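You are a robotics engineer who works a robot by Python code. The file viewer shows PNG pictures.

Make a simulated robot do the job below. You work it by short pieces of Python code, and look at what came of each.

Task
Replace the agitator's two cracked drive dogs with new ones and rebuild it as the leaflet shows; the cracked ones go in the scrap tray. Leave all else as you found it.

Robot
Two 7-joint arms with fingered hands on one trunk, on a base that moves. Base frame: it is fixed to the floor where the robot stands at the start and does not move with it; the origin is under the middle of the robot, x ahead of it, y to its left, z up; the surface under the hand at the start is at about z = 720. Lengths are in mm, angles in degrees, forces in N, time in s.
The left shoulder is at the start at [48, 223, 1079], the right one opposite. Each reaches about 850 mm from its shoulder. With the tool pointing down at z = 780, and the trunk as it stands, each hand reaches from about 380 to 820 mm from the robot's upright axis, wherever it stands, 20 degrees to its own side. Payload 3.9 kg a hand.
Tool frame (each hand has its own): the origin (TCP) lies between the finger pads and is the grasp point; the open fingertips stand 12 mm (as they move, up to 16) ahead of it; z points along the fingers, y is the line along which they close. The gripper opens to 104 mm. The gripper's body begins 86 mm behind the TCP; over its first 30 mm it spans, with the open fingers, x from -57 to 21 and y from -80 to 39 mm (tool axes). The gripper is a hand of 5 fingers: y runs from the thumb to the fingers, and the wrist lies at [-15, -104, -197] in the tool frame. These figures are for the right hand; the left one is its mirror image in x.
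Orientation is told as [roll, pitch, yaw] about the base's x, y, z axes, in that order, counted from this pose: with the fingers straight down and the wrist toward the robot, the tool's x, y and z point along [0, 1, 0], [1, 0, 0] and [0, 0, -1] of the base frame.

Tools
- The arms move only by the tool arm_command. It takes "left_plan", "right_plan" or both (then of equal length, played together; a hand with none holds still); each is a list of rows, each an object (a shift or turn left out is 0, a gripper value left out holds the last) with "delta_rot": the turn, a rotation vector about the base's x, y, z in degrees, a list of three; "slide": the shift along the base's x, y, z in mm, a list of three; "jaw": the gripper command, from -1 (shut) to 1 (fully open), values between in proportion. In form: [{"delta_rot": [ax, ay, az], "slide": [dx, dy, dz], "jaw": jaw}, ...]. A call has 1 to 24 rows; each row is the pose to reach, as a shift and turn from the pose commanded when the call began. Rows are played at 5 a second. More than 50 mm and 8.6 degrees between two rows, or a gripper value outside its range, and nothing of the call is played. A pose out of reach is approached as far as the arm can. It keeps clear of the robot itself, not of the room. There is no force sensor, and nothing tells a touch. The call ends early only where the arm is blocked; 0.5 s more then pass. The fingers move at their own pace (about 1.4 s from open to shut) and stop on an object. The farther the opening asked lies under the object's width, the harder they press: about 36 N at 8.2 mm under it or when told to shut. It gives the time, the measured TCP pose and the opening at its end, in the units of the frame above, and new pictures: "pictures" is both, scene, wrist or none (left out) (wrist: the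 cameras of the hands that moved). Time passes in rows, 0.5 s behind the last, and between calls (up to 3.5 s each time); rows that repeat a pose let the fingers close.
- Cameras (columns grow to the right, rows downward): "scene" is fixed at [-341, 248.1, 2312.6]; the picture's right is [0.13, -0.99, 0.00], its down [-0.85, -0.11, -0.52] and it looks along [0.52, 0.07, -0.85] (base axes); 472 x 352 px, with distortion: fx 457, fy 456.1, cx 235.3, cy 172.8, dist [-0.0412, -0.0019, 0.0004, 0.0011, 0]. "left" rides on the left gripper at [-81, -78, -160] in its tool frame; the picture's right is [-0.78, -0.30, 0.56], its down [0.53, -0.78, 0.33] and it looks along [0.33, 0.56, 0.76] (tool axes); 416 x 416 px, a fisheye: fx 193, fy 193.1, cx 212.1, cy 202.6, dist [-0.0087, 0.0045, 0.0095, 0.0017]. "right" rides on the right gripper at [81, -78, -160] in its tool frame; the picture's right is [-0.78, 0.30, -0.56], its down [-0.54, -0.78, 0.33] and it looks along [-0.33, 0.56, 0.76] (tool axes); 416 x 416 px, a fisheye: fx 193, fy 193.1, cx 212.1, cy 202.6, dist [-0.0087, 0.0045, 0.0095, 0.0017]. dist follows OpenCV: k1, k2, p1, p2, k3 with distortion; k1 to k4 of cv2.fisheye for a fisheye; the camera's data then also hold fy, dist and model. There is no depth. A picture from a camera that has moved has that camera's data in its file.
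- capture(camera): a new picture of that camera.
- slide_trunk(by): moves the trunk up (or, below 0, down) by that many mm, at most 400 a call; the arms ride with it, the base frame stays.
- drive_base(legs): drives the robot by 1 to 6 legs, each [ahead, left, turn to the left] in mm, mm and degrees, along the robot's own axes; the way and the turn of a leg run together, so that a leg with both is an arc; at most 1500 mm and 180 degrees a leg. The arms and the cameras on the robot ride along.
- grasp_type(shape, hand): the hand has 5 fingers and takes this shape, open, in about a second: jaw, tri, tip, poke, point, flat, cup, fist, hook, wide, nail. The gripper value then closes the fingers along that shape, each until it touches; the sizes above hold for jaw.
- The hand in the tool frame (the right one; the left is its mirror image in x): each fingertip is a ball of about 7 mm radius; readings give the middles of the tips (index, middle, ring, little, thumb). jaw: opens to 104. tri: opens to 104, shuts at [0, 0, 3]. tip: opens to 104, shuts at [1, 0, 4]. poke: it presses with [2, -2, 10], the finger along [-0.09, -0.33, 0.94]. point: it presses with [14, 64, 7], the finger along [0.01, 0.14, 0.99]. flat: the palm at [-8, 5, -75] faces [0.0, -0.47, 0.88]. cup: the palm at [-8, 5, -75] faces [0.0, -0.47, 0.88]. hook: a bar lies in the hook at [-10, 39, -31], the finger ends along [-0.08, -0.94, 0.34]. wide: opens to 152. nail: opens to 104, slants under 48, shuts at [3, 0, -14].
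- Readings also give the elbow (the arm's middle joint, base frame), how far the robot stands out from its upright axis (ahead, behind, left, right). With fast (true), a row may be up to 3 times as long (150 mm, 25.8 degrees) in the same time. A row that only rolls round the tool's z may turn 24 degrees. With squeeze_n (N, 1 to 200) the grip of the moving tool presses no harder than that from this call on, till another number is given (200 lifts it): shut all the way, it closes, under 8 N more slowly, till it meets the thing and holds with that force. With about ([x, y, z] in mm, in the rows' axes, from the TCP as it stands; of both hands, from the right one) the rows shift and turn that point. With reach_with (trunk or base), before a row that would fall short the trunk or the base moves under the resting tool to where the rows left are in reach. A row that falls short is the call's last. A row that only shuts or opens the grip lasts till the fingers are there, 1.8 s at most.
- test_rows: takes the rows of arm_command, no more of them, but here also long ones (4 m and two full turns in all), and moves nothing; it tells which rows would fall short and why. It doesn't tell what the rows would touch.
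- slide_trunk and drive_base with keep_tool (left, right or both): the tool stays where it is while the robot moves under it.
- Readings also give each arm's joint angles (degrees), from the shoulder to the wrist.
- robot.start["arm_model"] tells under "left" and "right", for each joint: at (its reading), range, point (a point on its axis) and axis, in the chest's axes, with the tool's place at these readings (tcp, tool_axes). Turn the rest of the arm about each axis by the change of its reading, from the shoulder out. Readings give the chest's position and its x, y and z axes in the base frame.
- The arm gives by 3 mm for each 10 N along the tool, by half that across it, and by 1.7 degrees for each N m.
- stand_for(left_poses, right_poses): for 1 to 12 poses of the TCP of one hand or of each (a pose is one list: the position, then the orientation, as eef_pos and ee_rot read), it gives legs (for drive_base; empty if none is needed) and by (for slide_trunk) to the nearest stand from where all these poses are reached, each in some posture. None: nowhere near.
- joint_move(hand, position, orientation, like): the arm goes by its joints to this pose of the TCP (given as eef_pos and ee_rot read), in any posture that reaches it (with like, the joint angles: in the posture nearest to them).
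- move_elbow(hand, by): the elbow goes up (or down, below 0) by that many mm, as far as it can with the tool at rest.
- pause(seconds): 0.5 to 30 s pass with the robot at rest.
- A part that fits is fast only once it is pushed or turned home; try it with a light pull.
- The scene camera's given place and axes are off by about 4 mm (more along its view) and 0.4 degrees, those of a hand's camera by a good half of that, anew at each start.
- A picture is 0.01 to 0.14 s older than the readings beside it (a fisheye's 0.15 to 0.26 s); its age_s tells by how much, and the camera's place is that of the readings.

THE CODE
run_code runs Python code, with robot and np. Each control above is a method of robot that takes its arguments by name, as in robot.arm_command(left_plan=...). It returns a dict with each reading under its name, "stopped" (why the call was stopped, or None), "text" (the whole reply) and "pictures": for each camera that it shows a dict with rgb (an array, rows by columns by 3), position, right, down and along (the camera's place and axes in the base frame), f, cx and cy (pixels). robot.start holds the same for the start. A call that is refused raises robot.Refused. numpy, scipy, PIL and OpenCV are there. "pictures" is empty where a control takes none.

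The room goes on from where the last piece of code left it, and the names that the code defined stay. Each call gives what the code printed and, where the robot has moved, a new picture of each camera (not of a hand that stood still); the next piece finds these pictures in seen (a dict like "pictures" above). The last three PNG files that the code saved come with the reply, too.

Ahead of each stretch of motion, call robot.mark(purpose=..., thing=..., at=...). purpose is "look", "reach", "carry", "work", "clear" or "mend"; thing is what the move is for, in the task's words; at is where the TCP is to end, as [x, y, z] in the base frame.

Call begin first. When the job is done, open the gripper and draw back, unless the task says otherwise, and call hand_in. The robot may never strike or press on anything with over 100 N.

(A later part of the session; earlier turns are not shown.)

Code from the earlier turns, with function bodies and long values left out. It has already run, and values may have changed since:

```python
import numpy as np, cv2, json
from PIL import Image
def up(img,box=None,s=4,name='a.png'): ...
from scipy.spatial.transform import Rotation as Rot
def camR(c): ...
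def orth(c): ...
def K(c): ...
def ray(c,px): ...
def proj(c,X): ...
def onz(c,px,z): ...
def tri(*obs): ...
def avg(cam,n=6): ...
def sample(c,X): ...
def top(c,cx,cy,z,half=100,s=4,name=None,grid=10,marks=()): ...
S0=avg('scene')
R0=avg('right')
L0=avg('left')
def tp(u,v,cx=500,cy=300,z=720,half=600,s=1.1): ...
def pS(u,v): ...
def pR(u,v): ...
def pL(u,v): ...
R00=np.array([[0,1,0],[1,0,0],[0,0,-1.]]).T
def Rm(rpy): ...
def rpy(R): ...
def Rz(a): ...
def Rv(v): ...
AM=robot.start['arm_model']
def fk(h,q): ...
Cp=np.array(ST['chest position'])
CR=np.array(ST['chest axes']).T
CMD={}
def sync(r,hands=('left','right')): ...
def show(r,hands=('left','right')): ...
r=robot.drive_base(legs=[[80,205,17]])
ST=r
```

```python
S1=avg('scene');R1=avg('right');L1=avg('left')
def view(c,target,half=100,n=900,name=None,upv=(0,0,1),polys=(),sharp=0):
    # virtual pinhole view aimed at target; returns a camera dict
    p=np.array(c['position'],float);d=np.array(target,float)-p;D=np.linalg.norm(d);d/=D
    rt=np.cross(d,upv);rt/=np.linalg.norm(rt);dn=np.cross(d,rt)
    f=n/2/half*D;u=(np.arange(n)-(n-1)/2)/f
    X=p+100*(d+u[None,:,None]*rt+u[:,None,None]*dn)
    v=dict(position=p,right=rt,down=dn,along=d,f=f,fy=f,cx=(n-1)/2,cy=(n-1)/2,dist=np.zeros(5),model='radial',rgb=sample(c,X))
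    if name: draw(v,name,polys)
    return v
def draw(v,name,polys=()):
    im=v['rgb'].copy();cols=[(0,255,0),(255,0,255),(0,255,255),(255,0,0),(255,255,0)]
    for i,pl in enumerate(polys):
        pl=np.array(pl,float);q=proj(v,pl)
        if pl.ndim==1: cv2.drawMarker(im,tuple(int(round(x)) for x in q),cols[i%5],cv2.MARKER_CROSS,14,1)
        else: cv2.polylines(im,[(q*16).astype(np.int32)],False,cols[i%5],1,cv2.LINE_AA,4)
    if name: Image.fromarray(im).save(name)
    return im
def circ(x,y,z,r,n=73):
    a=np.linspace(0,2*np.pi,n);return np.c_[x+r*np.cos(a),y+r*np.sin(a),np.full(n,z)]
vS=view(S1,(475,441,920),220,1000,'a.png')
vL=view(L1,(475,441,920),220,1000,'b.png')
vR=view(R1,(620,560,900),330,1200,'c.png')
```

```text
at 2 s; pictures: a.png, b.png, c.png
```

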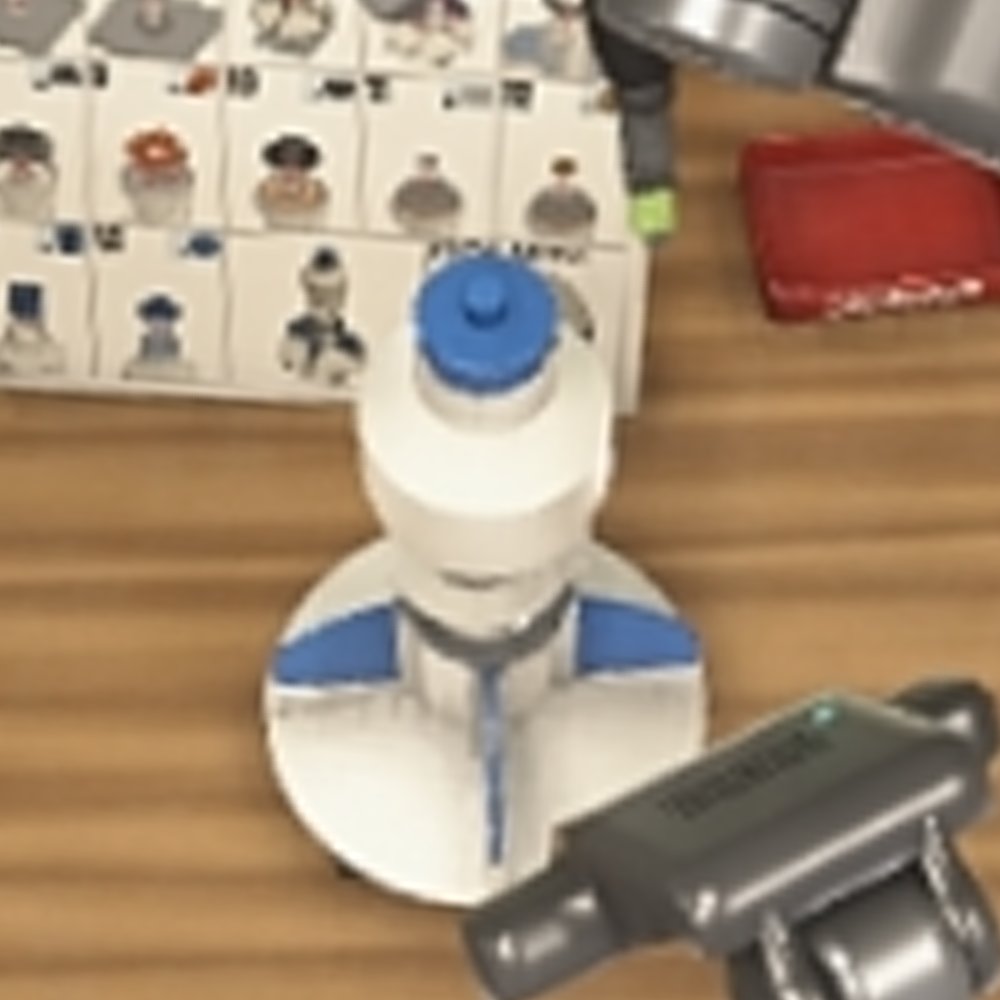

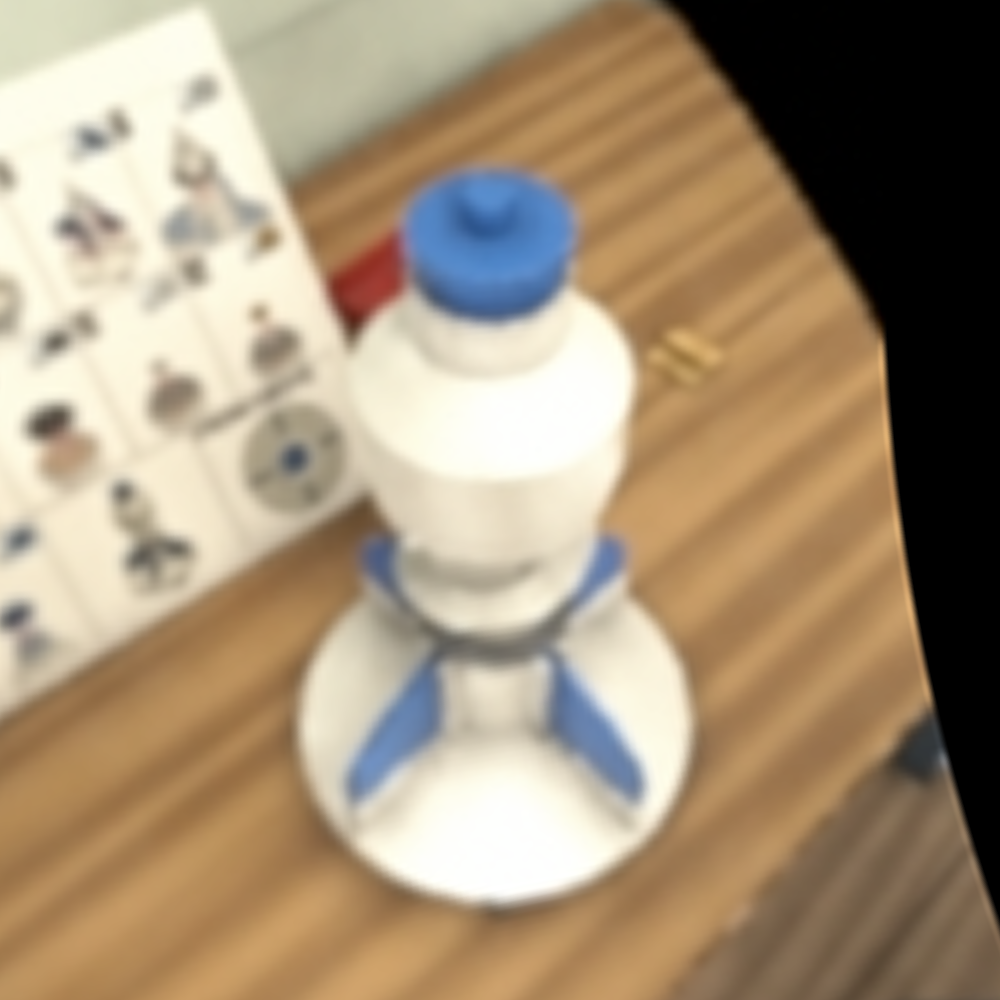

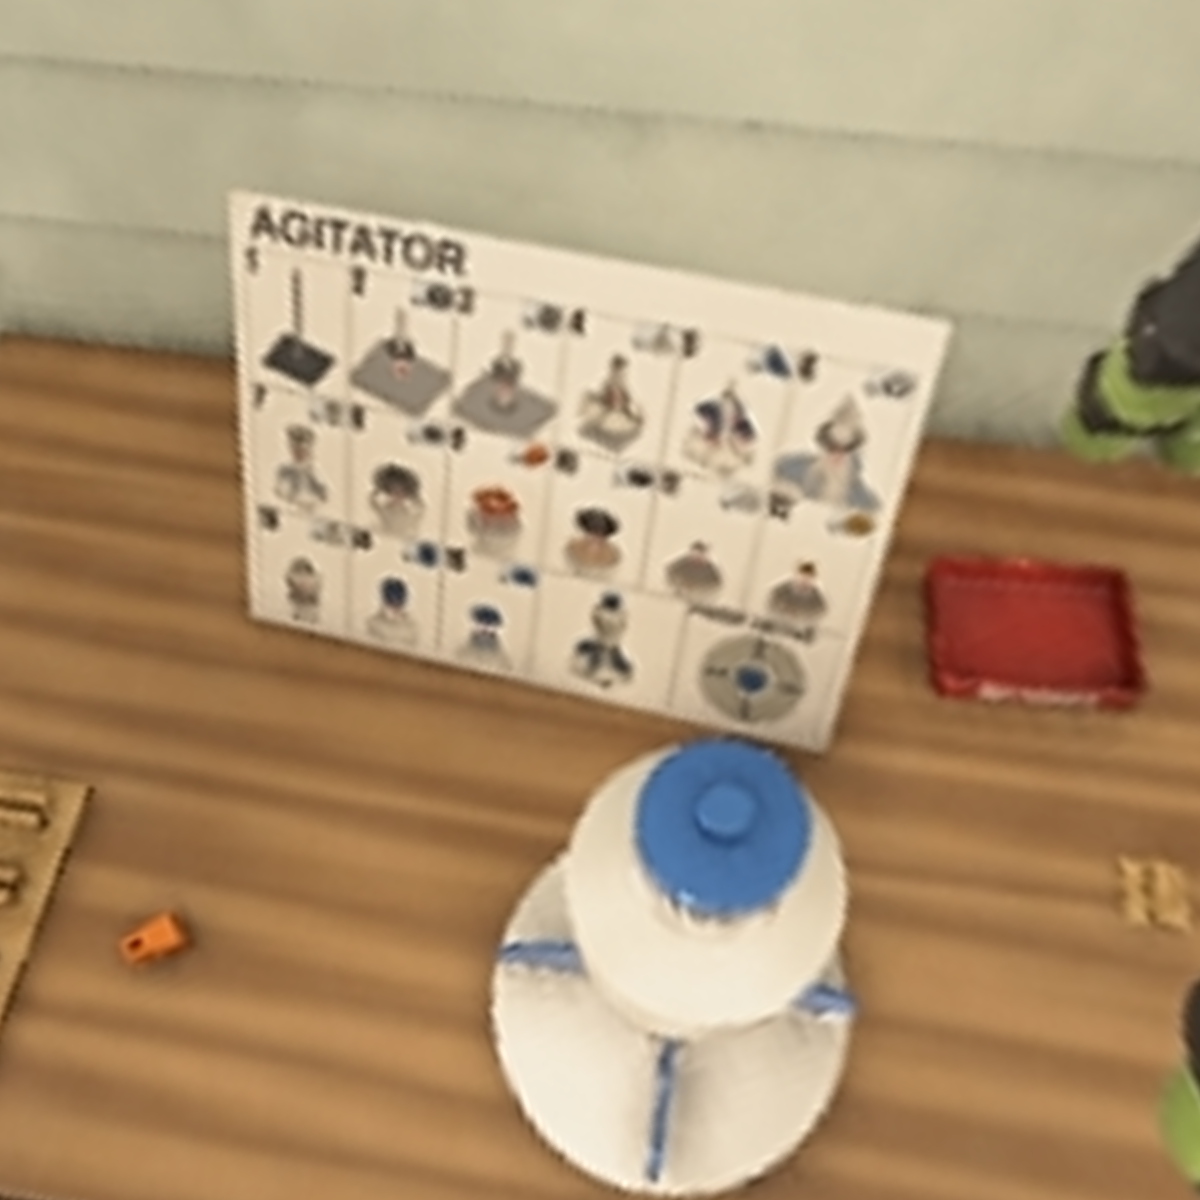

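```python
TL=tri((vR,(230,191)),pS(-47,145) if False else (S0,(105+98/9-.5,85+137/9-.5)),(L1,(206,118)));print(TL)
TR=tri((vR,(951,323)),pS(467,78),(vL,(203,7)),pR(303,25));print(TR)
BL=tri((vR,(250,617)),pS(82,568),(L1,(248,177)));print(BL)
BR=tri((vR,(827,751)),pS(534,484),pR(536,476),pL(568,520));print(BR)
print('knob top',tri((vR,(725,805)),(vS,(485,291)),(vL,(489,192))))
print('cap top',tri((vR,(723,822)),(vS,(486,315)),(vL,(491,228))))
TL,TR,BL,BR=[x[0] for x in (TL,TR,BL,BR)]
lu=(TL-TR+BL-BR);lu[2]=0;lu/=np.linalg.norm(lu);lv=(TL-BL+TR-BR);lv-=lu*(lv@lu);lv/=np.linalg.norm(lv);ln=np.cross(lv,lu)
LC=(TL+TR+BL+BR)/4;print(lu,lv,ln,LC)
CAMT={'left':(np.array([-81,-78,-160.]),None),'right':(np.array([81,-78,-160.]),None)}
for h,c in(('left',L1),('right',R1)):
    p,R=CMD[h];CAMT[h]=(R.T@(c['position']-p),orth(c)@R);print(CAMT[h])
def camat(h,p,R,base=None):
    c=dict(L1 if h=='left' else R1);c['position']=p+R@CAMT[h][0];M=CAMT[h][1]@R.T
    c['right'],c['down'],c['along']=M;return c
def handpts(h):
    s=1 if h=='right' else -1
    P=[[6,66,8],[-11,66,10],[-28,66,6],[-50,62,-15],[0,-66,8],[24,74,-40],[-58,74,-40],[24,39,-100],[-58,39,-100],[24,-80,-100],[-58,-80,-100],[81,-78,-160],[105,-78,-160],[-70,-104,-197],[40,-104,-197],[-15,-150,-160],[-15,-50,-230]]
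    return np.array(P,float)*[s,1,1]
cam=LC-10*lu-35*lv+165*ln;print(cam)
ims=[]
for o in ([0,-25,60],[10,-30,55],[20,-30,45],[25,-40,40],[15,-40,60],[30,-20,30]):
    R=Rm(o);p=cam-R@CAMT['left'][0];c=camat('left',p,R)
    H=p+handpts('left')@R.T
    print(o,p,'leaf',((H-LC)@ln).min().round(),'zmin',H[:,2].min().round(),'agit',np.hypot(H[:,0]-475,H[:,1]-441).min().round(),'wrist',p+R@[15,-104,-197])
    pl=[np.array([LC+u*lu+v*lv for u in np.linspace(-210,210,30)]) for v in(-148,-55,35,125)]+[np.array([LC+u*lu+v*lv for v in np.linspace(-148,125,30)]) for u in np.linspace(-210,210,7)]
    ims.append(draw(c,None,pl))
Image.fromarray(np.vstack([np.hstack(ims[:3]),np.hstack(ims[3:])])).save('a.png')
```

```text
(array([739.73, 857.37, 970.98]), [3.7, 1.5, 2.8])
(array([814.62, 440.12, 977.75]), [2.9, 5.6, 1.1, 2.3])
(array([586.43, 825.2 , 723.18]), [0.7, 4.0, 3.5])
(array([668.6 , 414.17, 712.15]), [4.8, 3.4, 2.4, 2.2])
knob top (array([ 472.81,  446.28, 1088.98]), [2.0, 2.8, 1.2])
cap top (array([ 472.45,  445.53, 1073.31]), [2.0, 3.3, 1.6])
[-0.19  0.98  0.  ] [0.5  0.1  0.86] [-0.84 -0.16  0.51] [702.35 634.21 846.02]
(array([ -79.24,  -77.22, -160.42]), array([[-0.78, -0.3 ,  0.55],
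       [ 0.53, -0.78,  0.33],
       [ 0.33,  0.55,  0.76]]))
(array([  80.59,  -77.12, -161.15]), array([[-0.77,  0.3 , -0.56],
       [-0.54, -0.78,  0.33],
       [-0.34,  0.56,  0.76]]))
[547.27 594.63 900.18]
[0, -25, 60] [547.53 753.58 787.42] leaf 53.0 zmin 752.0 agit 140.0 wrist [445.78 607.35 922.01]
[10, -30, 55] [540.24 769.22 813.88] leaf 71.0 zmin 774.0 agit 137.0 wrist [448.12 603.77 932.15]
[20, -30, 45] [546.82 777.08 831.71] leaf 68.0 zmin 792.0 agit 139.0 wrist [453.54 608.46 944.47]
[25, -40, 40] [557.94 785.84 864.09] leaf 81.0 zmin 816.0 agit 137.0 wrist [450.65 604.88 938.87]
[15, -40, 60] [517.81 779.73 846.82] leaf 117.0 zmin 798.0 agit 127.0 wrist [447.18 584.4  928.71]
[30, -20, 30] [565.1  776.79 833.27] leaf 40.0 zmin 804.0 agit 148.0 wrist [470.47 623.42 965.06]
at 2 s; pictures: a.png
```

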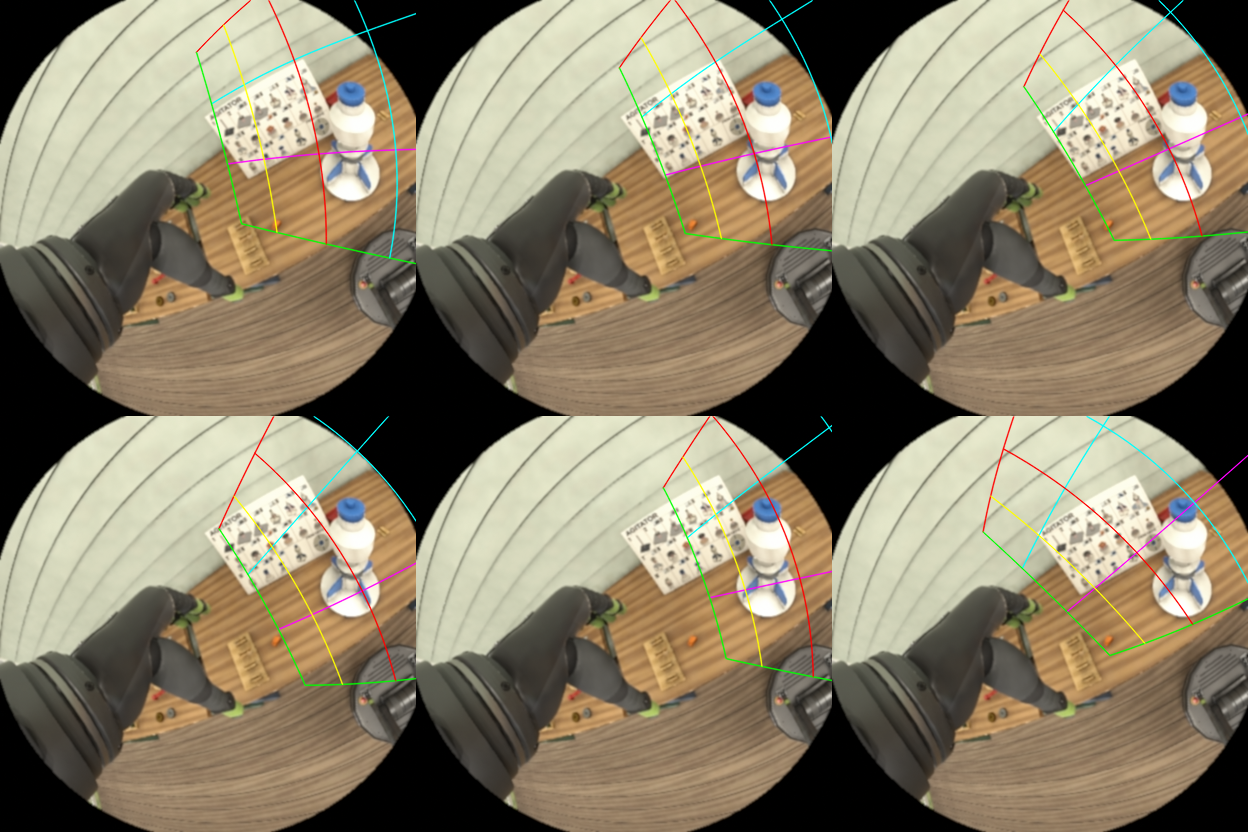

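```python
from scipy.optimize import minimize, least_squares
from scipy.spatial.transform import Slerp
from scipy.interpolate import CubicSpline, PchipInterpolator
G=np.array([LC+u*lu+v*lv for u in (-195,-100,0,100,200) for v in (-140,-50,40)]+[LC+u*lu+110*lv for u in (-100,0,100)])
def cost(x):
    R=Rm(x[:3]);cam=LC+x[3]*lu+x[4]*lv+x[5]*ln;p=cam-R@CAMT['left'][0];c=camat('left',p,R)
    H=p+handpts('left')@R.T;q=proj(c,G)
    pen=np.maximum(np.hypot(q[:,0]-212,q[:,1]-203)-205,0).sum()+np.maximum(np.abs(q-208)-195,0).sum()+np.maximum(215-q[:,0],0)[q[:,1]>165].sum()
    pen+=5*max(0,40-((H-LC)@ln).min())+5*max(0,775-H[:,2].min())+5*max(0,125-np.hypot(H[:,0]-475,H[:,1]-441).min())
    return x[5]+pen+0.002*(x[0]**2+(x[1]+25)**2+(x[2]-25)**2)+0.002*((x[3]+20)**2+(x[4]+30)**2)
res=min([minimize(cost,[a,-35,b,0,-30,190],method='Nelder-Mead',options=dict(maxiter=3000)) for a,b in((0,35),(15,25),(-10,50))],key=lambda r:r.fun);x=res.x;print(x,res.fun)
Rl=Rm(x[:3]);cam=LC+x[3]*lu+x[4]*lv+x[5]*ln;pl_=cam-Rl@CAMT['left'][0];c=camat('left',pl_,Rl);print(pl_,cam,pl_+Rl@[15,-104,-197])
pl=[np.array([LC+u*lu+v*lv for u in np.linspace(-210,210,30)]) for v in(-148,-55,35,125)]+[np.array([LC+u*lu+v*lv for v in np.linspace(-148,125,30)]) for u in np.linspace(-210,210,7)]
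draw(c,'a.png',pl)
def path(h,wps,step=40,rstep=7,n=None,start=None,ease=True):
    """wps: list of (pos,R); smooth path from the commanded pose; returns list of (p,R)"""
    p0,R0_=start if start is not None else CMD[h]
    Ps=[np.array(p0,float)];Rs=[R0_]
    for w in wps:
        Ps.append(np.array(w[0],float));Rs.append(Rs[-1] if len(w)<2 or w[1] is None else w[1])
    Ps=np.array(Ps);Ro=Rot.from_matrix(np.array(Rs))
    d=[max(np.linalg.norm(Ps[i+1]-Ps[i])/step,np.degrees((Ro[i+1]*Ro[i].inv()).magnitude())/rstep,1e-3) for i in range(len(Ps)-1)]
    T=np.r_[0,np.cumsum(d)];f=PchipInterpolator(T,Ps) if len(T)>2 else (lambda t:Ps[0]+np.outer(t/T[-1],Ps[1]-Ps[0]));sl=Slerp(T,Ro)
    N=n or max(1,int(np.ceil(T[-1]*(1.15 if ease else 1)-1e-6)))
    while True:
        s=np.arange(0,N+1)/N
        if ease and N>=4:
            a=min(.3,1.5/N);v=1/(1-a)
            s=np.where(s<a,v*s*s/(2*a),np.where(s>1-a,1-v*(1-s)**2/(2*a),v*(s-a/2)))
        t=np.clip(s*T[-1],0,T[-1]);P=f(t);Q=sl(t)
        if n or (np.linalg.norm(np.diff(P,axis=0),axis=1).max()<49 and np.degrees((Q[1:]*Q[:-1].inv()).magnitude()).max()<max(8.4,rstep+.5)): break
        N+=1
    return [(P[i],Q[i].as_matrix()) for i in range(1,N+1)]
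def rows(h,ps,jaws=None):
    p0,R0_=CMD[h];out=[]
    for i,(p,R) in enumerate(ps):
        d={'slide':[float(v) for v in p-p0],'delta_rot':[float(v) for v in Rot.from_matrix(R@R0_.T).as_rotvec(degrees=True)]}
        if jaws is not None and jaws[i] is not None: d['jaw']=float(jaws[i])
        out.append(d)
    return out
def test(h,ps):
    if len(ps)>24: ps=[ps[int(i)] for i in np.linspace(0,len(ps)-1,24).round()]
    print(robot.test_rows(**{h+'_plan':rows(h,ps)})['text'])
def J(w): return float(np.clip(w/104*2-1,-1,1))
def play(plans,jaws={},quiet=False,**kw):
    global ST
    N=max(len(v) for v in plans.values())
    plans={h:list(v)+[v[-1]]*(N-len(v)) for h,v in plans.items()}
    jw={h:(None if jaws.get(h) is None else ([jaws[h]]*N if np.isscalar(jaws[h]) else list(jaws[h])+[None]*(N-len(jaws[h])))) for h in plans}
    k=int(np.ceil(N/24));sz=int(np.ceil(N/k))
    for i in range(0,N,sz):
        a={h+'_plan':rows(h,v[i:i+sz],None if jw[h] is None else jw[h][i:i+sz]) for h,v in plans.items()}
        r=robot.arm_command(**a,**kw);ST=r
        if r['stopped']:
            print('STOPPED',r['text']);sync(r,list(plans));return r
        for h,v in plans.items(): CMD[h]=[v[i:i+sz][-1][0].copy(),v[i:i+sz][-1][1].copy()]
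    if not quiet:
        show(r,list(plans))
        for h in plans: print(' err',np.array(r[h+'_eef_pos'])-CMD[h][0],Rot.from_matrix(Rm(r[h+'_ee_rot'])@CMD[h][1].T).as_rotvec(degrees=True))
    ex=[l for l in r['text'].split('\n') if not any(l.startswith(k) for k in('clock','left_','right_','trunk travel','robot x','stands out','chest '))]
    if ex: print(ex)
    return r
pp=path('left',[(pl_,Rl)]);print(len(pp));test('left',pp)
```

```text
[  3.37 -20.62  16.74   0.   -54.71 304.28] 340.43952141717796
[514.   701.65 836.02] [417.86 580.27 954.35] [353.2  656.82 984.28]
14
every row is in reach
left fingertips at the last pose, as now bent (base frame): [[570.0, 710.0, 856.0], [566.0, 726.0, 856.0], [560.0, 742.0, 861.0], [547.0, 753.0, 879.0], [463.0, 684.0, 816.0]]
at 2 s; pictures: scene, a.png
```

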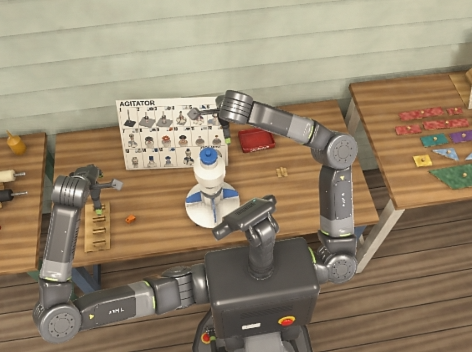

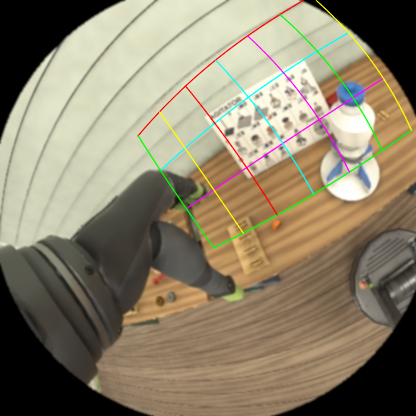

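```python
G=np.array([LC+u*lu+v*lv for u,v in [(190,-130),(190,-70),(100,-130),(30,-130),(60,30),(-30,30),(-180,20),(-180,-40),(-60,-130),(-150,-100)]])
C9=LC+35*lu-10*lv;C12=LC-170*lu-10*lv;C13=LC+170*lu-100*lv
def cost(x):
    R=Rm(x[:3]);cam=LC+x[3]*lu+x[4]*lv+x[5]*ln;p=cam-R@CAMT['left'][0];c=camat('left',p,R)
    H=p+handpts('left')@R.T;q=proj(c,G)
    pen=np.maximum(np.hypot(q[:,0]-212,q[:,1]-203)-215,0).sum()+np.maximum(np.abs(q-208)-203,0).sum()+np.maximum(212-q[:,0],0)[q[:,1]>170].sum()
    pen+=5*max(0,35-((H-LC)@ln).min())+5*max(0,770-H[:,2].min())+5*max(0,115-np.hypot(H[:,0]-475,H[:,1]-441).min())
    return np.mean([np.linalg.norm(cam-k)**1.5/x[5]**.5 for k in(C9,C12,C13)])+pen+0.003*(x[0]**2+(x[1]+25)**2+(x[2]-25)**2)
rs=[minimize(cost,[a,-35,b,0,-30,190],method='Nelder-Mead',options=dict(maxiter=3000)) for a,b in((0,35),(15,25),(-10,50),(30,0),(-30,70),(10,40))]
for r_ in rs: print(r_.x,r_.fun)
x=min(rs,key=lambda r:r.fun).x
Rl=Rm(x[:3]);cam=LC+x[3]*lu+x[4]*lv+x[5]*ln;pl_=cam-Rl@CAMT['left'][0];c=camat('left',pl_,Rl);print(pl_,cam,pl_+Rl@[15,-104,-197])
draw(c,'a.png',pl)
pp=path('left',[(pl_,Rl)]);print(len(pp));test('left',pp)
```

```text
[ -0.   -29.2   16.74   0.   -21.9  245.18] 323.7612983554699
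[ 11.09 -31.79   6.49   0.   -36.52 241.4 ] 306.0884226751559
[  9.41 -28.4    9.08   0.01 -23.5  244.53] 308.6619341169737
[ 18.65 -31.25   0.    -0.   -34.12 239.34] 306.0704990413074
[ 15.44 -46.63 -18.     0.01  -2.   236.74] 312.6240433054071
[ 11.64 -31.77   6.7    0.   -41.17 240.55] 305.4481020001004
[604.68 717.32 854.13] [478.49 591.77 933.45] [417.3  670.09 965.96]
15
every row is in reach
left fingertips at the last pose, as now bent (base frame): [[657.0, 716.0, 883.0], [655.0, 733.0, 886.0], [650.0, 748.0, 893.0], [635.0, 757.0, 910.0], [557.0, 710.0, 824.0]]
at 2 s; pictures: scene, a.png
```

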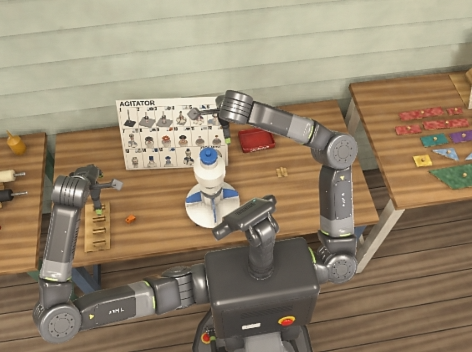

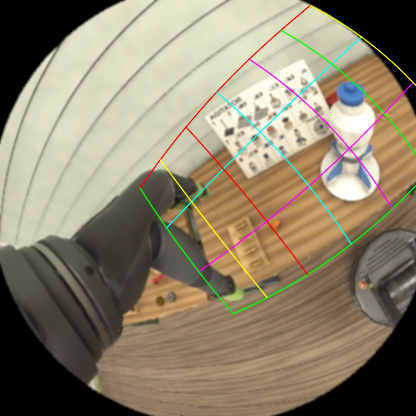

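```python
from scipy.optimize import differential_evolution as DE
G=np.array([LC+u*lu+v*lv for u,v in [(180,-125),(180,-75),(100,-130),(30,-130),(60,25),(-30,25),(-175,10),(-180,-40),(-60,-120)]])
def cost(x):
    R=Rm(x[:3]);cam=LC+x[3]*lu+x[4]*lv+x[5]*ln;p=cam-R@CAMT['left'][0];c=camat('left',p,R)
    H=p+handpts('left')@R.T;q=proj(c,G)
    pen=np.maximum(np.hypot(q[:,0]-212,q[:,1]-203)-215,0).sum()+np.maximum(np.abs(q-208)-203,0).sum()+np.maximum(212-q[:,0],0)[q[:,1]>170].sum()
    pen+=5*max(0,35-((H-LC)@ln).min())+5*max(0,770-H[:,2].min())+5*max(0,115-np.hypot(H[:,0]-475,H[:,1]-441).min())
    return np.mean([np.linalg.norm(cam-k)**1.5/x[5]**.5 for k in(C9,C12,C13)])+pen+0.003*(x[0]**2+(x[1]+25)**2+(x[2]-25)**2)
x=DE(cost,[(-30,50),(-60,0),(-30,70),(-120,60),(-100,60),(120,260)],seed=1,maxiter=120,tol=1e-4).x;print(x,cost(x))
Rl=Rm(x[:3]);cam=LC+x[3]*lu+x[4]*lv+x[5]*ln;pl_=cam-Rl@CAMT['left'][0];c=camat('left',pl_,Rl);print(pl_,cam,pl_+Rl@[15,-104,-197])
draw(c,'a.png',pl)
pp=path('left',[(pl_,Rl)]);print(len(pp));test('left',pp)
for p,R in pp:
    H=p+handpts('left')@R.T;print(p,((H-LC)@ln).min().round(),np.hypot(H[:,0]-475,H[:,1]-441).min().round())
```

```text
[ 25.52 -56.94 -13.48 -11.29 -72.84 197.12] 287.57129727652386
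[665.29 689.94 888.41] [501.39 584.62 884.04] [443.34 669.78 901.76]
16
left hand would fall short: row 16 (row 16: joint 1, 2 at its end (1 is at the shoulder); short by 7.0 mm and 1.0 degrees; another posture of the arm reaches the last pose; with reach_with the robot looks for a place from which the rows are in reach)
left fingertips at the last pose, as now bent (base frame): [[700.0, 675.0, 936.0], [699.0, 692.0, 941.0], [694.0, 707.0, 948.0], [674.0, 717.0, 958.0], [637.0, 696.0, 840.0]]
[ 232.48  704.56 1190.2 ] 501.0 310.0
[ 260.49  703.61 1170.67] 469.0 294.0
[ 291.04  702.58 1149.37] 435.0 279.0
[ 321.59  701.55 1128.07] 401.0 265.0
[ 352.14  700.52 1106.76] 368.0 250.0
[ 382.69  699.49 1085.46] 334.0 231.0
[ 413.25  698.45 1064.16] 301.0 212.0
[ 443.8   697.42 1042.86] 268.0 193.0
[ 474.35  696.39 1021.55] 235.0 175.0
[ 504.9   695.36 1000.25] 203.0 157.0
[535.45 694.33 978.95] 171.0 142.0
[566.   693.3  957.64] 139.0 129.0
[596.55 692.27 936.34] 107.0 120.0
[627.11 691.23 915.04] 75.0 117.0
[655.11 690.29 895.51] 46.0 120.0
[665.29 689.94 888.41] 35.0 123.0
at 2 s; pictures: scene, a.png
```

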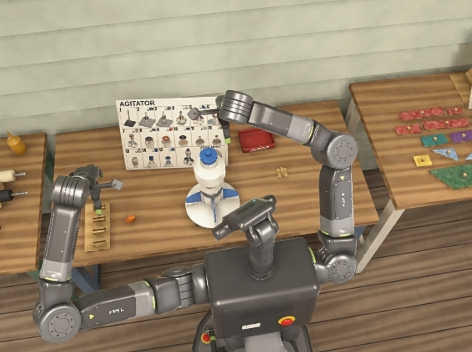

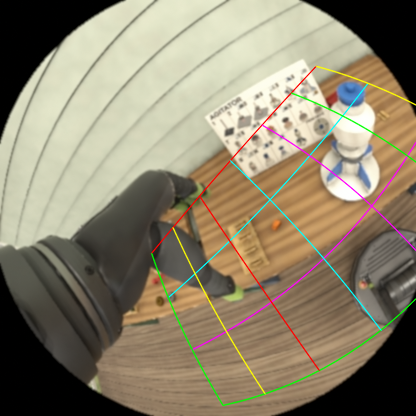

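```python
Rl=Rm([18,-42,8]);cam=LC-15*lu-55*lv+208*ln;pl_=cam-Rl@CAMT['left'][0]
pp=path('left',[(pl_,Rl)])
H=pl_+handpts('left')@Rl.T;cl=((H-LC)@ln).min();ca=min(np.hypot(*(p+handpts('left')@R.T-[475,441,0])[:,:2].T).min() for p,R in pp);print(pl_,cl,ca)
t=robot.test_rows(left_plan=rows('left',pp))['text'];print(t)
if 'every row' in t and cl>30 and ca>110:
    robot.mark(purpose='look',thing='leaflet',at=list(map(float,pl_)))
    play({'left':pp})
    L2=avg('left',10)
    def leaf(c,u0=-215,u1=215,v0=-155,v1=155,s=3.5,name='a.png'):
        U=u1-(np.arange(int((u1-u0)*s))+.5)/s;V=v1-(np.arange(int((v1-v0)*s))+.5)/s
        im=sample(c,LC+U[None,:,None]*lu+V[:,None,None]*lv);Image.fromarray(im).save(name);return im
    leaf(L2)
```

```text
[626.15 724.56 861.42] 29.291189385698612 116.18726349882468
every row is in reach
left fingertips at the last pose, as now bent (base frame): [[673.0, 724.0, 899.0], [669.0, 740.0, 903.0], [662.0, 754.0, 910.0], [643.0, 760.0, 925.0], [585.0, 717.0, 823.0]]
at 2 s; pictures: scene
```

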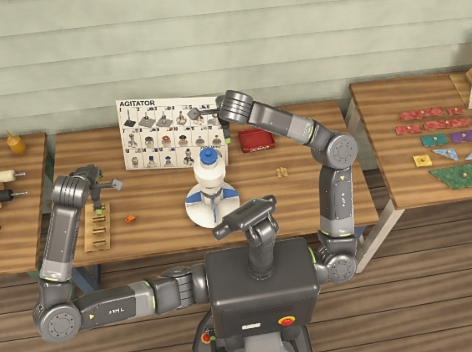

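```python
cam=LC-12*lu-55*lv+215*ln;pl_=cam-Rl@CAMT['left'][0]
pp=path('left',[(pl_,Rl)])
def leaf(c,u0=-215,u1=215,v0=-155,v1=155,s=3.5,name='a.png'):
    U=u1-(np.arange(int((u1-u0)*s))+.5)/s;V=v1-(np.arange(int((v1-v0)*s))+.5)/s
    im=sample(c,LC+U[None,:,None]*lu+V[:,None,None]*lv);Image.fromarray(im).save(name);return im
robot.mark(purpose='look',thing='leaflet',at=list(map(float,pl_)))
play({'left':pp})
L2=avg('left',12)
_=leaf(L2)
```

```text
left [621.3, 724.5, 867.6] [18.1, -42.0, 8.2] w 103.6 q [-67.0, 137.8, 39.0, 92.1, -11.6, -50.4, 121.6] el [198.6, 717.6, 1133.2]
t 6.5 stopped None base [47.8, 221.1, 17.2] chest [54.9, 222.0, 1085.3]
 err [ 1.62 -1.89  2.6 ] [0.07 0.01 0.27]
["left joints allow a turn about the tool's z of: [50.0, -20.0]"]
at 7 s; pictures: scene, left, a.png
```

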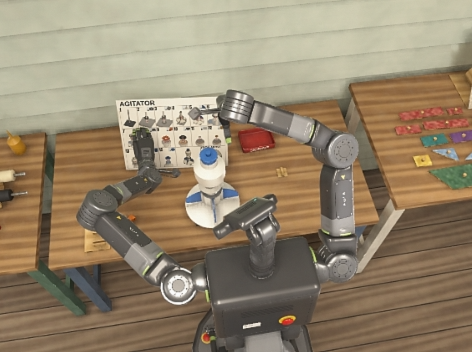

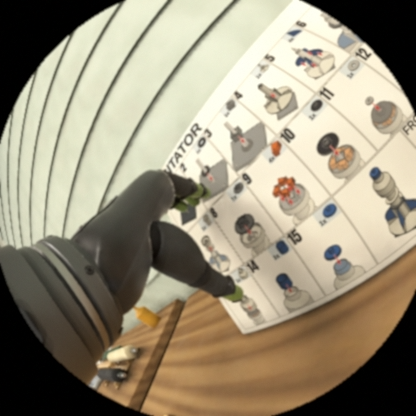

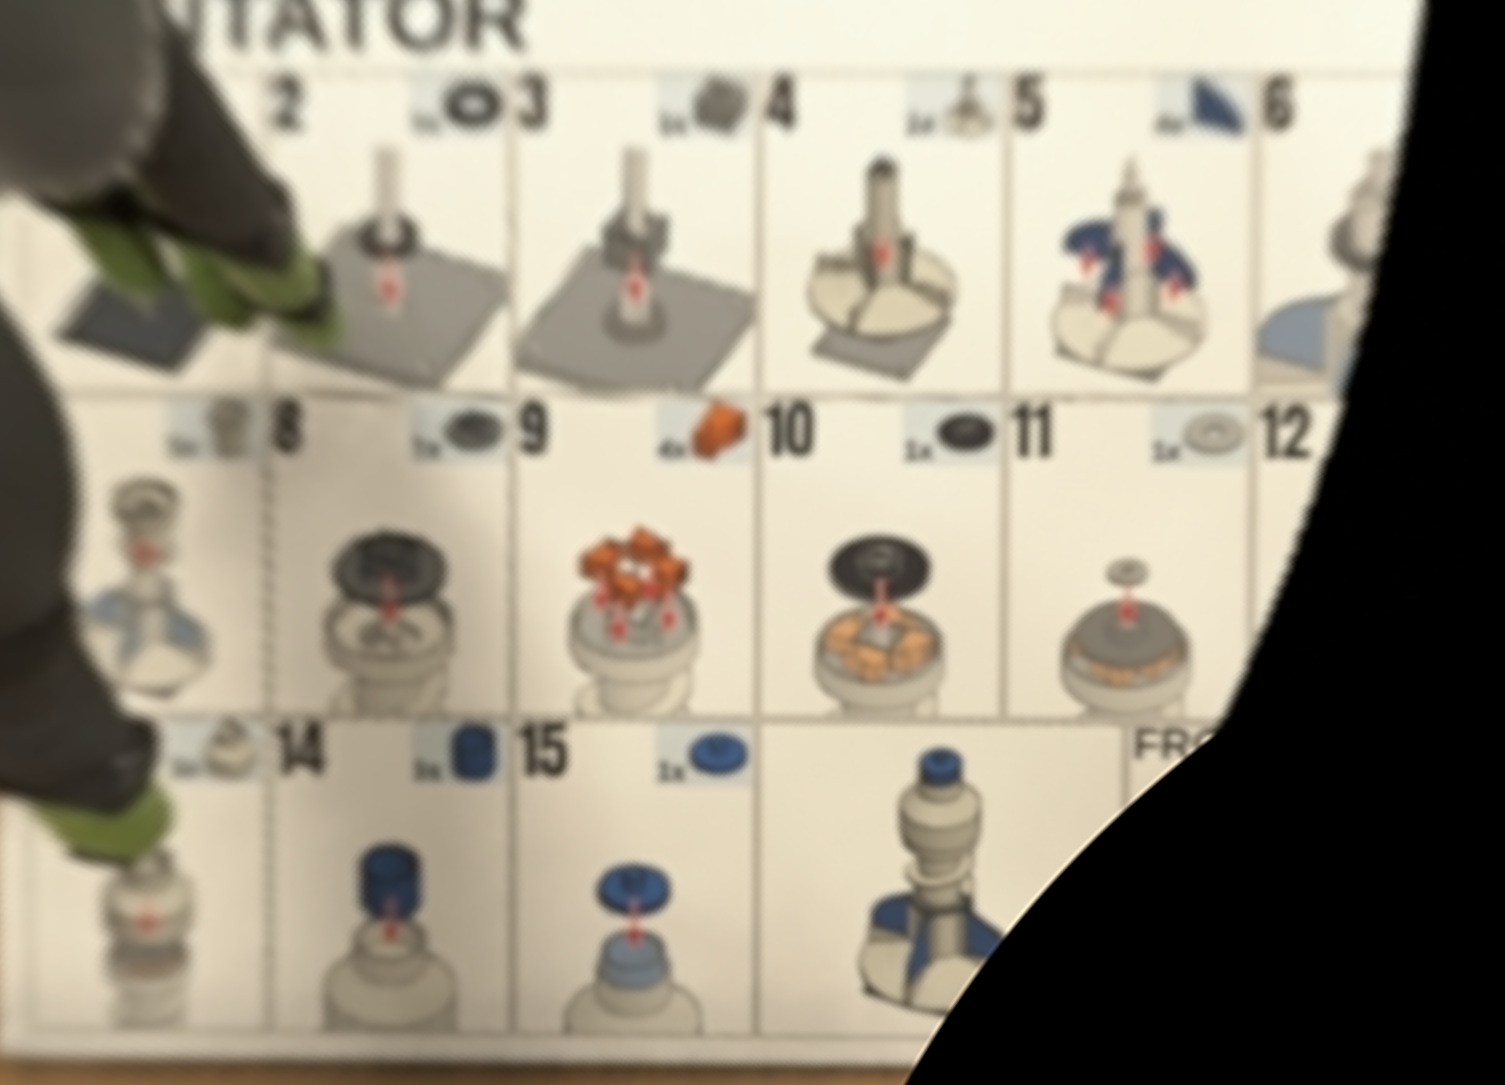

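```python
def avgf(cam,n=16):
    cs=[robot.capture(camera=cam)['pictures'][cam] for _ in range(n)]
    c=dict(cs[-1]); c['f32']=np.mean([x['rgb'].astype(np.float32) for x in cs],0); c['rgb']=c['f32'].round().astype(np.uint8); return c
def dec(c,sig=1.1,it=25):
    im=c.get('f32',c['rgb'].astype(np.float32))+5;e=im.copy()
    for _ in range(it):
        e*=cv2.GaussianBlur(im/np.maximum(cv2.GaussianBlur(e,(0,0),sig),1e-3),(0,0),sig)
    d=dict(c);d['rgb']=np.clip(e-5,0,255).astype(np.uint8);d.pop('f32',None);return d
L2=avgf('left',24);L2d=dec(L2,1.1,40)
_=leaf(L2d,-150,140,-50,45,5,'a.png')
_=leaf(L2d,-120,210,-150,-45,4.5,'b.png')
_=leaf(L2d,-5,70,-50,45,12,'c.png')
```

```text
at 7 s; pictures: a.png, b.png, c.png
```

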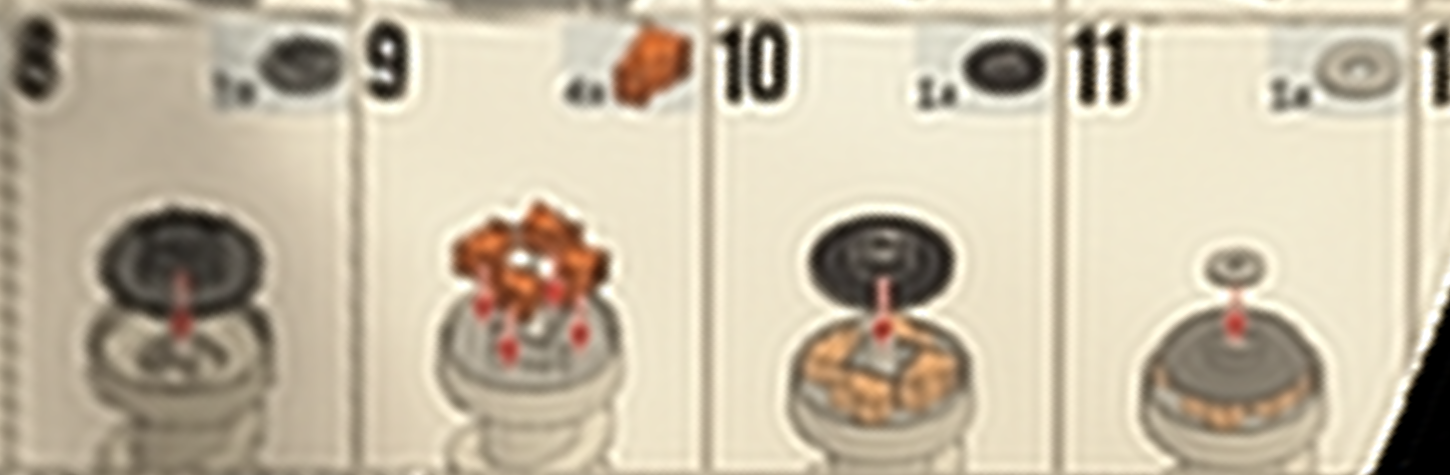

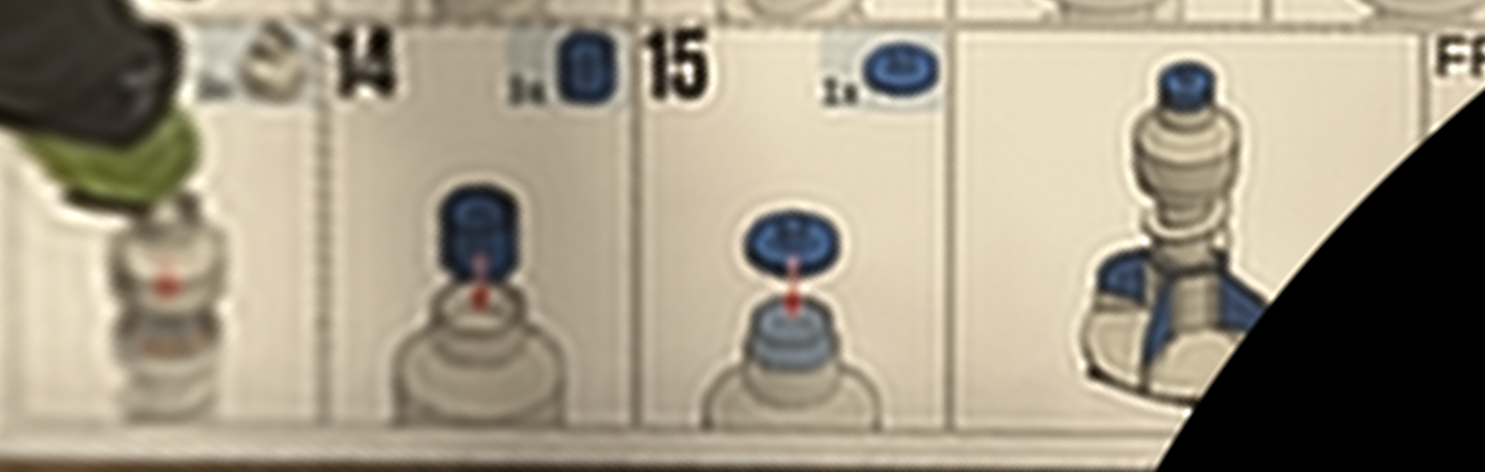

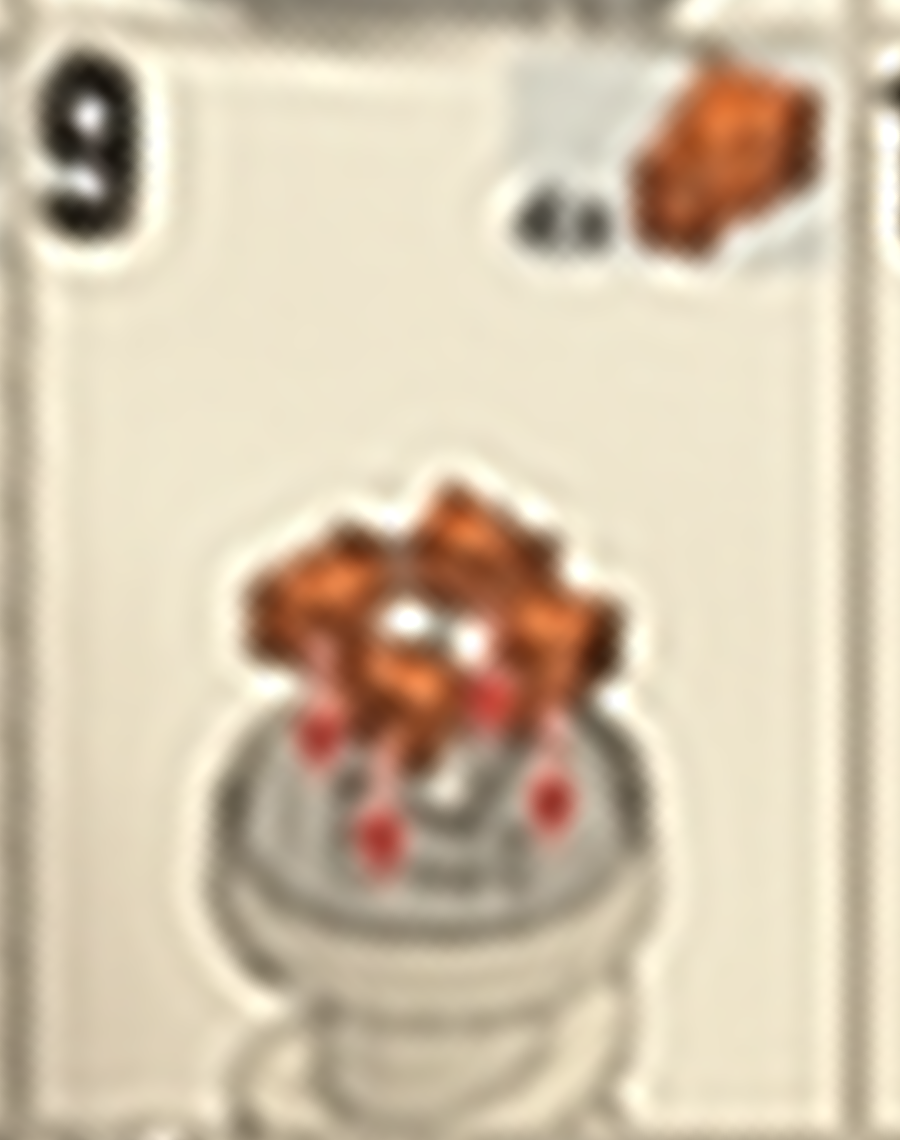

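```python
from scipy.ndimage import distance_transform_edt as edt, map_coordinates
hp=np.array([(0,245),(50,235),(95,205),(145,170),(175,172),(207,188),(205,200),(175,212),(195,245),(245,290),(240,303),(205,297),(160,270),(135,305),(120,350),(90,380),(0,380)])
FREE={}
for h in('left','right'):
    m=np.zeros((416,416),np.uint8);cv2.circle(m,(212,203),222,1,-1);m[[0,-1],:]=0;m[:,[0,-1]]=0
    q=hp.copy()
    if h=='right': q[:,0]=424-q[:,0]
    cv2.fillPoly(m,[q],0);m=np.pad(m,300);FREE[h]=edt(m)-edt(1-m)
def free(h,c,X):
    q=proj(c,np.array(X,float));return map_coordinates(FREE[h],[q[:,1]+300,q[:,0]+300],order=1,mode='nearest')
AX=np.array([473.5,443.5])
T=np.array([[AX[0]+dx,AX[1],z] for dx in(-55,55) for z in(930,1040)]+[[AX[0],AX[1],1095]])
cam=np.array([470,610,1075.])
def cost(x):
    R=Rm(x);p=cam-R@CAMT['left'][0];c=camat('left',p,R);H=p+handpts('left')@R.T
    return 3*np.maximum(12-free('left',c,T),0).sum()+3*max(0,140-np.hypot(*(H[:,:2]-AX).T).min())+3*max(0,50-((H-LC)@ln).min())+0.01*(x[0]**2+x[1]**2+(x[2]+20)**2)
x=DE(cost,[(-60,60),(-70,30),(-120,30)],seed=1,maxiter=60).x;print(x,cost(x))
Ro=Rm(x);po=cam-Ro@CAMT['left'][0];print(po,po+Ro@[15,-104,-197]);print(po+handpts('left')@Ro.T)
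pp=path('left',[(po,Ro)]);test('left',pp)
for p,R in pp:
    H=p+handpts('left')@R.T;c=camat('left',p,R);print(p,((H-LC)@ln).min().round(),np.hypot(*(H[:,:2]-AX).T).min().round(),free('left',c,[C12,C12-30*lu,C12+30*lv,C13]),np.linalg.norm(c['position']-C12).round())
```

```text
[-14.54 -29.76 -51.91] 26.23821181928957
[593.68 511.28 961.26] [ 531.08  694.83 1071.91]
[[ 624.79  458.93  988.61]
 [ 639.25  466.35  983.23]
 [ 653.11  476.97  982.89]
 [ 667.34  501.88  993.75]
 [ 559.13  552.11  921.78]
 [ 609.23  470.07 1036.84]
 [ 678.    511.   1018.97]
 [ 584.55  525.96 1069.88]
 [ 653.32  566.89 1052.02]
 [ 520.82  607.26 1010.81]
 [ 589.59  648.19  992.94]
 [ 468.15  609.43 1074.64]
 [ 448.02  597.45 1079.87]
 [ 577.21  722.28 1059.92]
 [ 484.96  667.38 1083.89]
 [ 510.11  706.53 1017.98]
 [ 556.74  675.53 1126.44]]
left hand would fall short: row 7 (row 7: joint 1 at its end (1 is at the shoulder); short by 8.0 mm and 3.0 degrees; another posture of the arm reaches the last pose; with reach_with the robot looks for a place from which the rows are in reach)
left fingertips at the last pose, as now bent (base frame): [[621.0, 465.0, 991.0], [636.0, 472.0, 987.0], [650.0, 482.0, 987.0], [659.0, 502.0, 999.0], [563.0, 548.0, 933.0]]
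[618.98 720.65 867.56] 39.0 117.0 [ -1.76 -20.97   6.16   4.79] 276.0
[617.08 704.88 874.62] 45.0 113.0 [27.02 10.22 32.91  4.03] 292.0
[615.   687.67 882.32] 52.0 113.0 [53.57 38.37 59.11 12.24] 308.0
[612.92 670.46 890.03] 58.0 116.0 [77.53 63.5  82.95 21.5 ] 323.0
[610.84 653.25 897.73] 66.0 121.0 [ 95.07  86.15 105.5   31.72] 337.0
[608.76 636.04 905.43] 72.0 128.0 [100.59 102.82  91.94  42.83] 350.0
[606.68 618.84 913.13] 78.0 134.0 [82.16 92.37 72.34 54.84] 360.0
[604.6  601.63 920.83] 86.0 140.0 [65.85 74.28 54.29 50.89] 368.0
[602.52 584.42 928.53] 94.0 145.0 [52.45 58.45 38.96 37.85] 375.0
[600.44 567.21 936.23] 103.0 150.0 [41.82 45.62 27.4  23.51] 379.0
[598.36 550.   943.94] 109.0 153.0 [35.33 36.45 23.88  7.6 ] 382.0
[596.28 532.79 951.64] 116.0 146.0 [ 16.3   28.39  13.33 -11.28] 382.0
[594.38 517.02 958.7 ] 123.0 140.0 [ -1.98  10.81  -4.24 -29.89] 381.0
[593.68 511.28 961.26] 126.0 138.0 [ -8.24   4.45 -10.69 -37.3 ] 380.0
at 7 s; pictures: scene
```

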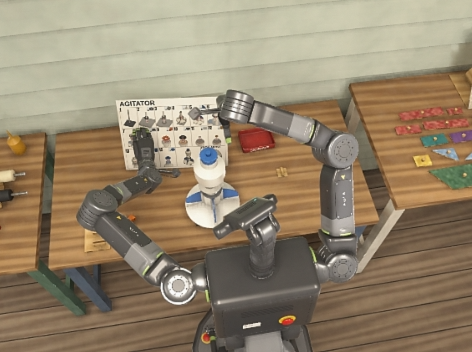

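```python
def obs_pose(az,rad,z,T,pref=(0,0,-20),seed=1,h='left'):
    cam=np.array([AX[0]+rad*np.cos(np.radians(az)),AX[1]+rad*np.sin(np.radians(az)),z])
    def cost(x):
        R=Rm(x);p=cam-R@CAMT[h][0];c=camat(h,p,R);H=p+handpts(h)@R.T
        return 3*np.maximum(12-free(h,c,T),0).sum()+3*max(0,145-np.hypot(*(H[:,:2]-AX).T).min())+3*max(0,50-((H-LC)@ln).min())+0.01*((x-pref)**2).sum()
    x=DE(cost,[(-60,60),(-70,30),(-120,40)],seed=seed,maxiter=50).x
    R=Rm(x);return cam-R@CAMT[h][0],R,x,cost(x)
T=np.array([[AX[0]+dx,AX[1]+dx*.5,z] for dx in(-50,50) for z in(930,1030)]+[[AX[0],AX[1],1095]])
cands={}
for az,rad,z in((105,170,1085),(120,170,1085),(120,180,1110)):
    po,Ro,x,cs=obs_pose(az,rad,z,T);print(az,x,cs,po,po+Ro@[15,-104,-197]);cands[az,z]=(po,Ro)
    pp=path('left',[(po,Ro)]);test('left',pp)
    print([(int(np.hypot(*((p+handpts('left')@R.T)[:,:2]-AX).T).min()),int(free('left',camat('left',p,R),[C12-25*lu])[0])) for p,R in pp])
```

```text
105 [-17.16 -18.31 -32.43] 7.843249348809101 [553.44 562.58 941.54] [ 460.23  707.66 1083.36]
every row is in reach
left fingertips at the last pose, as now bent (base frame): [[598.0, 525.0, 961.0], [609.0, 537.0, 956.0], [619.0, 551.0, 955.0], [624.0, 572.0, 967.0], [507.0, 590.0, 923.0]]
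[(117, -18), (113, 11), (113, 38), (117, 62), (122, 85), (129, 106), (136, 91), (142, 70), (148, 50), (152, 31), (150, 14), (145, 9)]
120 [-19.52 -18.38 -15.76] 7.365003457980255 [518.67 575.91 940.72] [ 390.58  695.13 1079.4 ]
every row is in reach
left fingertips at the last pose, as now bent (base frame): [[571.0, 552.0, 961.0], [578.0, 567.0, 955.0], [584.0, 583.0, 953.0], [583.0, 605.0, 964.0], [466.0, 588.0, 923.0]]
[(116, -17), (110, 14), (110, 42), (114, 68), (122, 91), (130, 103), (139, 81), (147, 59), (151, 39), (145, 31)]
120 [ -8.26  -9.98 -23.73] 1.8176310781129397 [502.41 607.6  955.82] [ 395.41  701.77 1127.68]
every row is in reach
left fingertips at the last pose, as now bent (base frame): [[553.0, 577.0, 966.0], [561.0, 591.0, 963.0], [569.0, 607.0, 965.0], [571.0, 625.0, 980.0], [450.0, 628.0, 946.0]]
[(117, -18), (113, 11), (116, 38), (122, 63), (131, 85), (140, 106), (150, 88), (158, 68), (153, 51), (146, 45)]
at 7 s; pictures: scene
```

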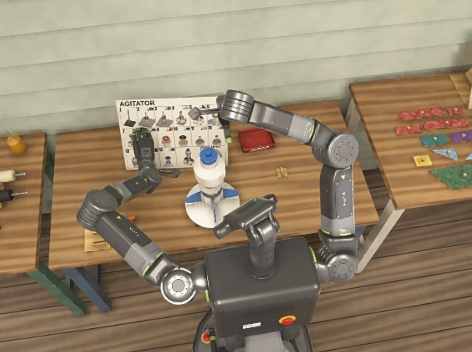

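```python
po,Ro=cands[105,1085]
pp=path('left',[(po,Ro)])
robot.mark(purpose='look',thing='leaflet and agitator top',at=list(map(float,po)))
play({'left':pp[:3]})
L3=avgf('left',24);_=leaf(dec(L3,1.05,25),-215,210,-150,45,3.4,'a.png');_=leaf(dec(L3,1.05,25),-215,-60,-60,45,8,'b.png')
play({'left':path('left',[(po,Ro)])})
L4=avgf('left',16);L4d=dec(L4,1.0,12)
vL=view(L4d,(*AX,1010),110,1000,'c.png')
```

```text
left [606.0, 690.3, 883.2] [11.7, -35.3, -0.2] w 103.6 q [-59.7, 132.6, 37.8, 96.8, -13.0, -32.6, 120.5] el [168.1, 734.3, 1155.5]
t 7.7 stopped None base [47.8, 221.0, 17.2] chest [54.7, 222.0, 1085.3]
 err [ 0.52 -0.99  1.8 ] [ 0.2  -0.1   0.01]
["left joints allow a turn about the tool's z of: [30.0, -70.0]"]
left [552.9, 560.1, 944.0] [-17.2, -18.5, -32.4] w 103.6 q [-56.8, 133.5, 49.0, 81.8, -8.2, 38.9, 121.1] el [168.7, 726.6, 1173.2]
t 9.8 stopped None base [47.8, 221.0, 17.2] chest [55.7, 222.1, 1085.4]
 err [-0.54 -2.48  2.46] [-0.13 -0.14  0.02]
["left joints allow a turn about the tool's z of: [40.0, -40.0]"]
at 10 s; pictures: scene, left, a.png, b.png, c.png
```

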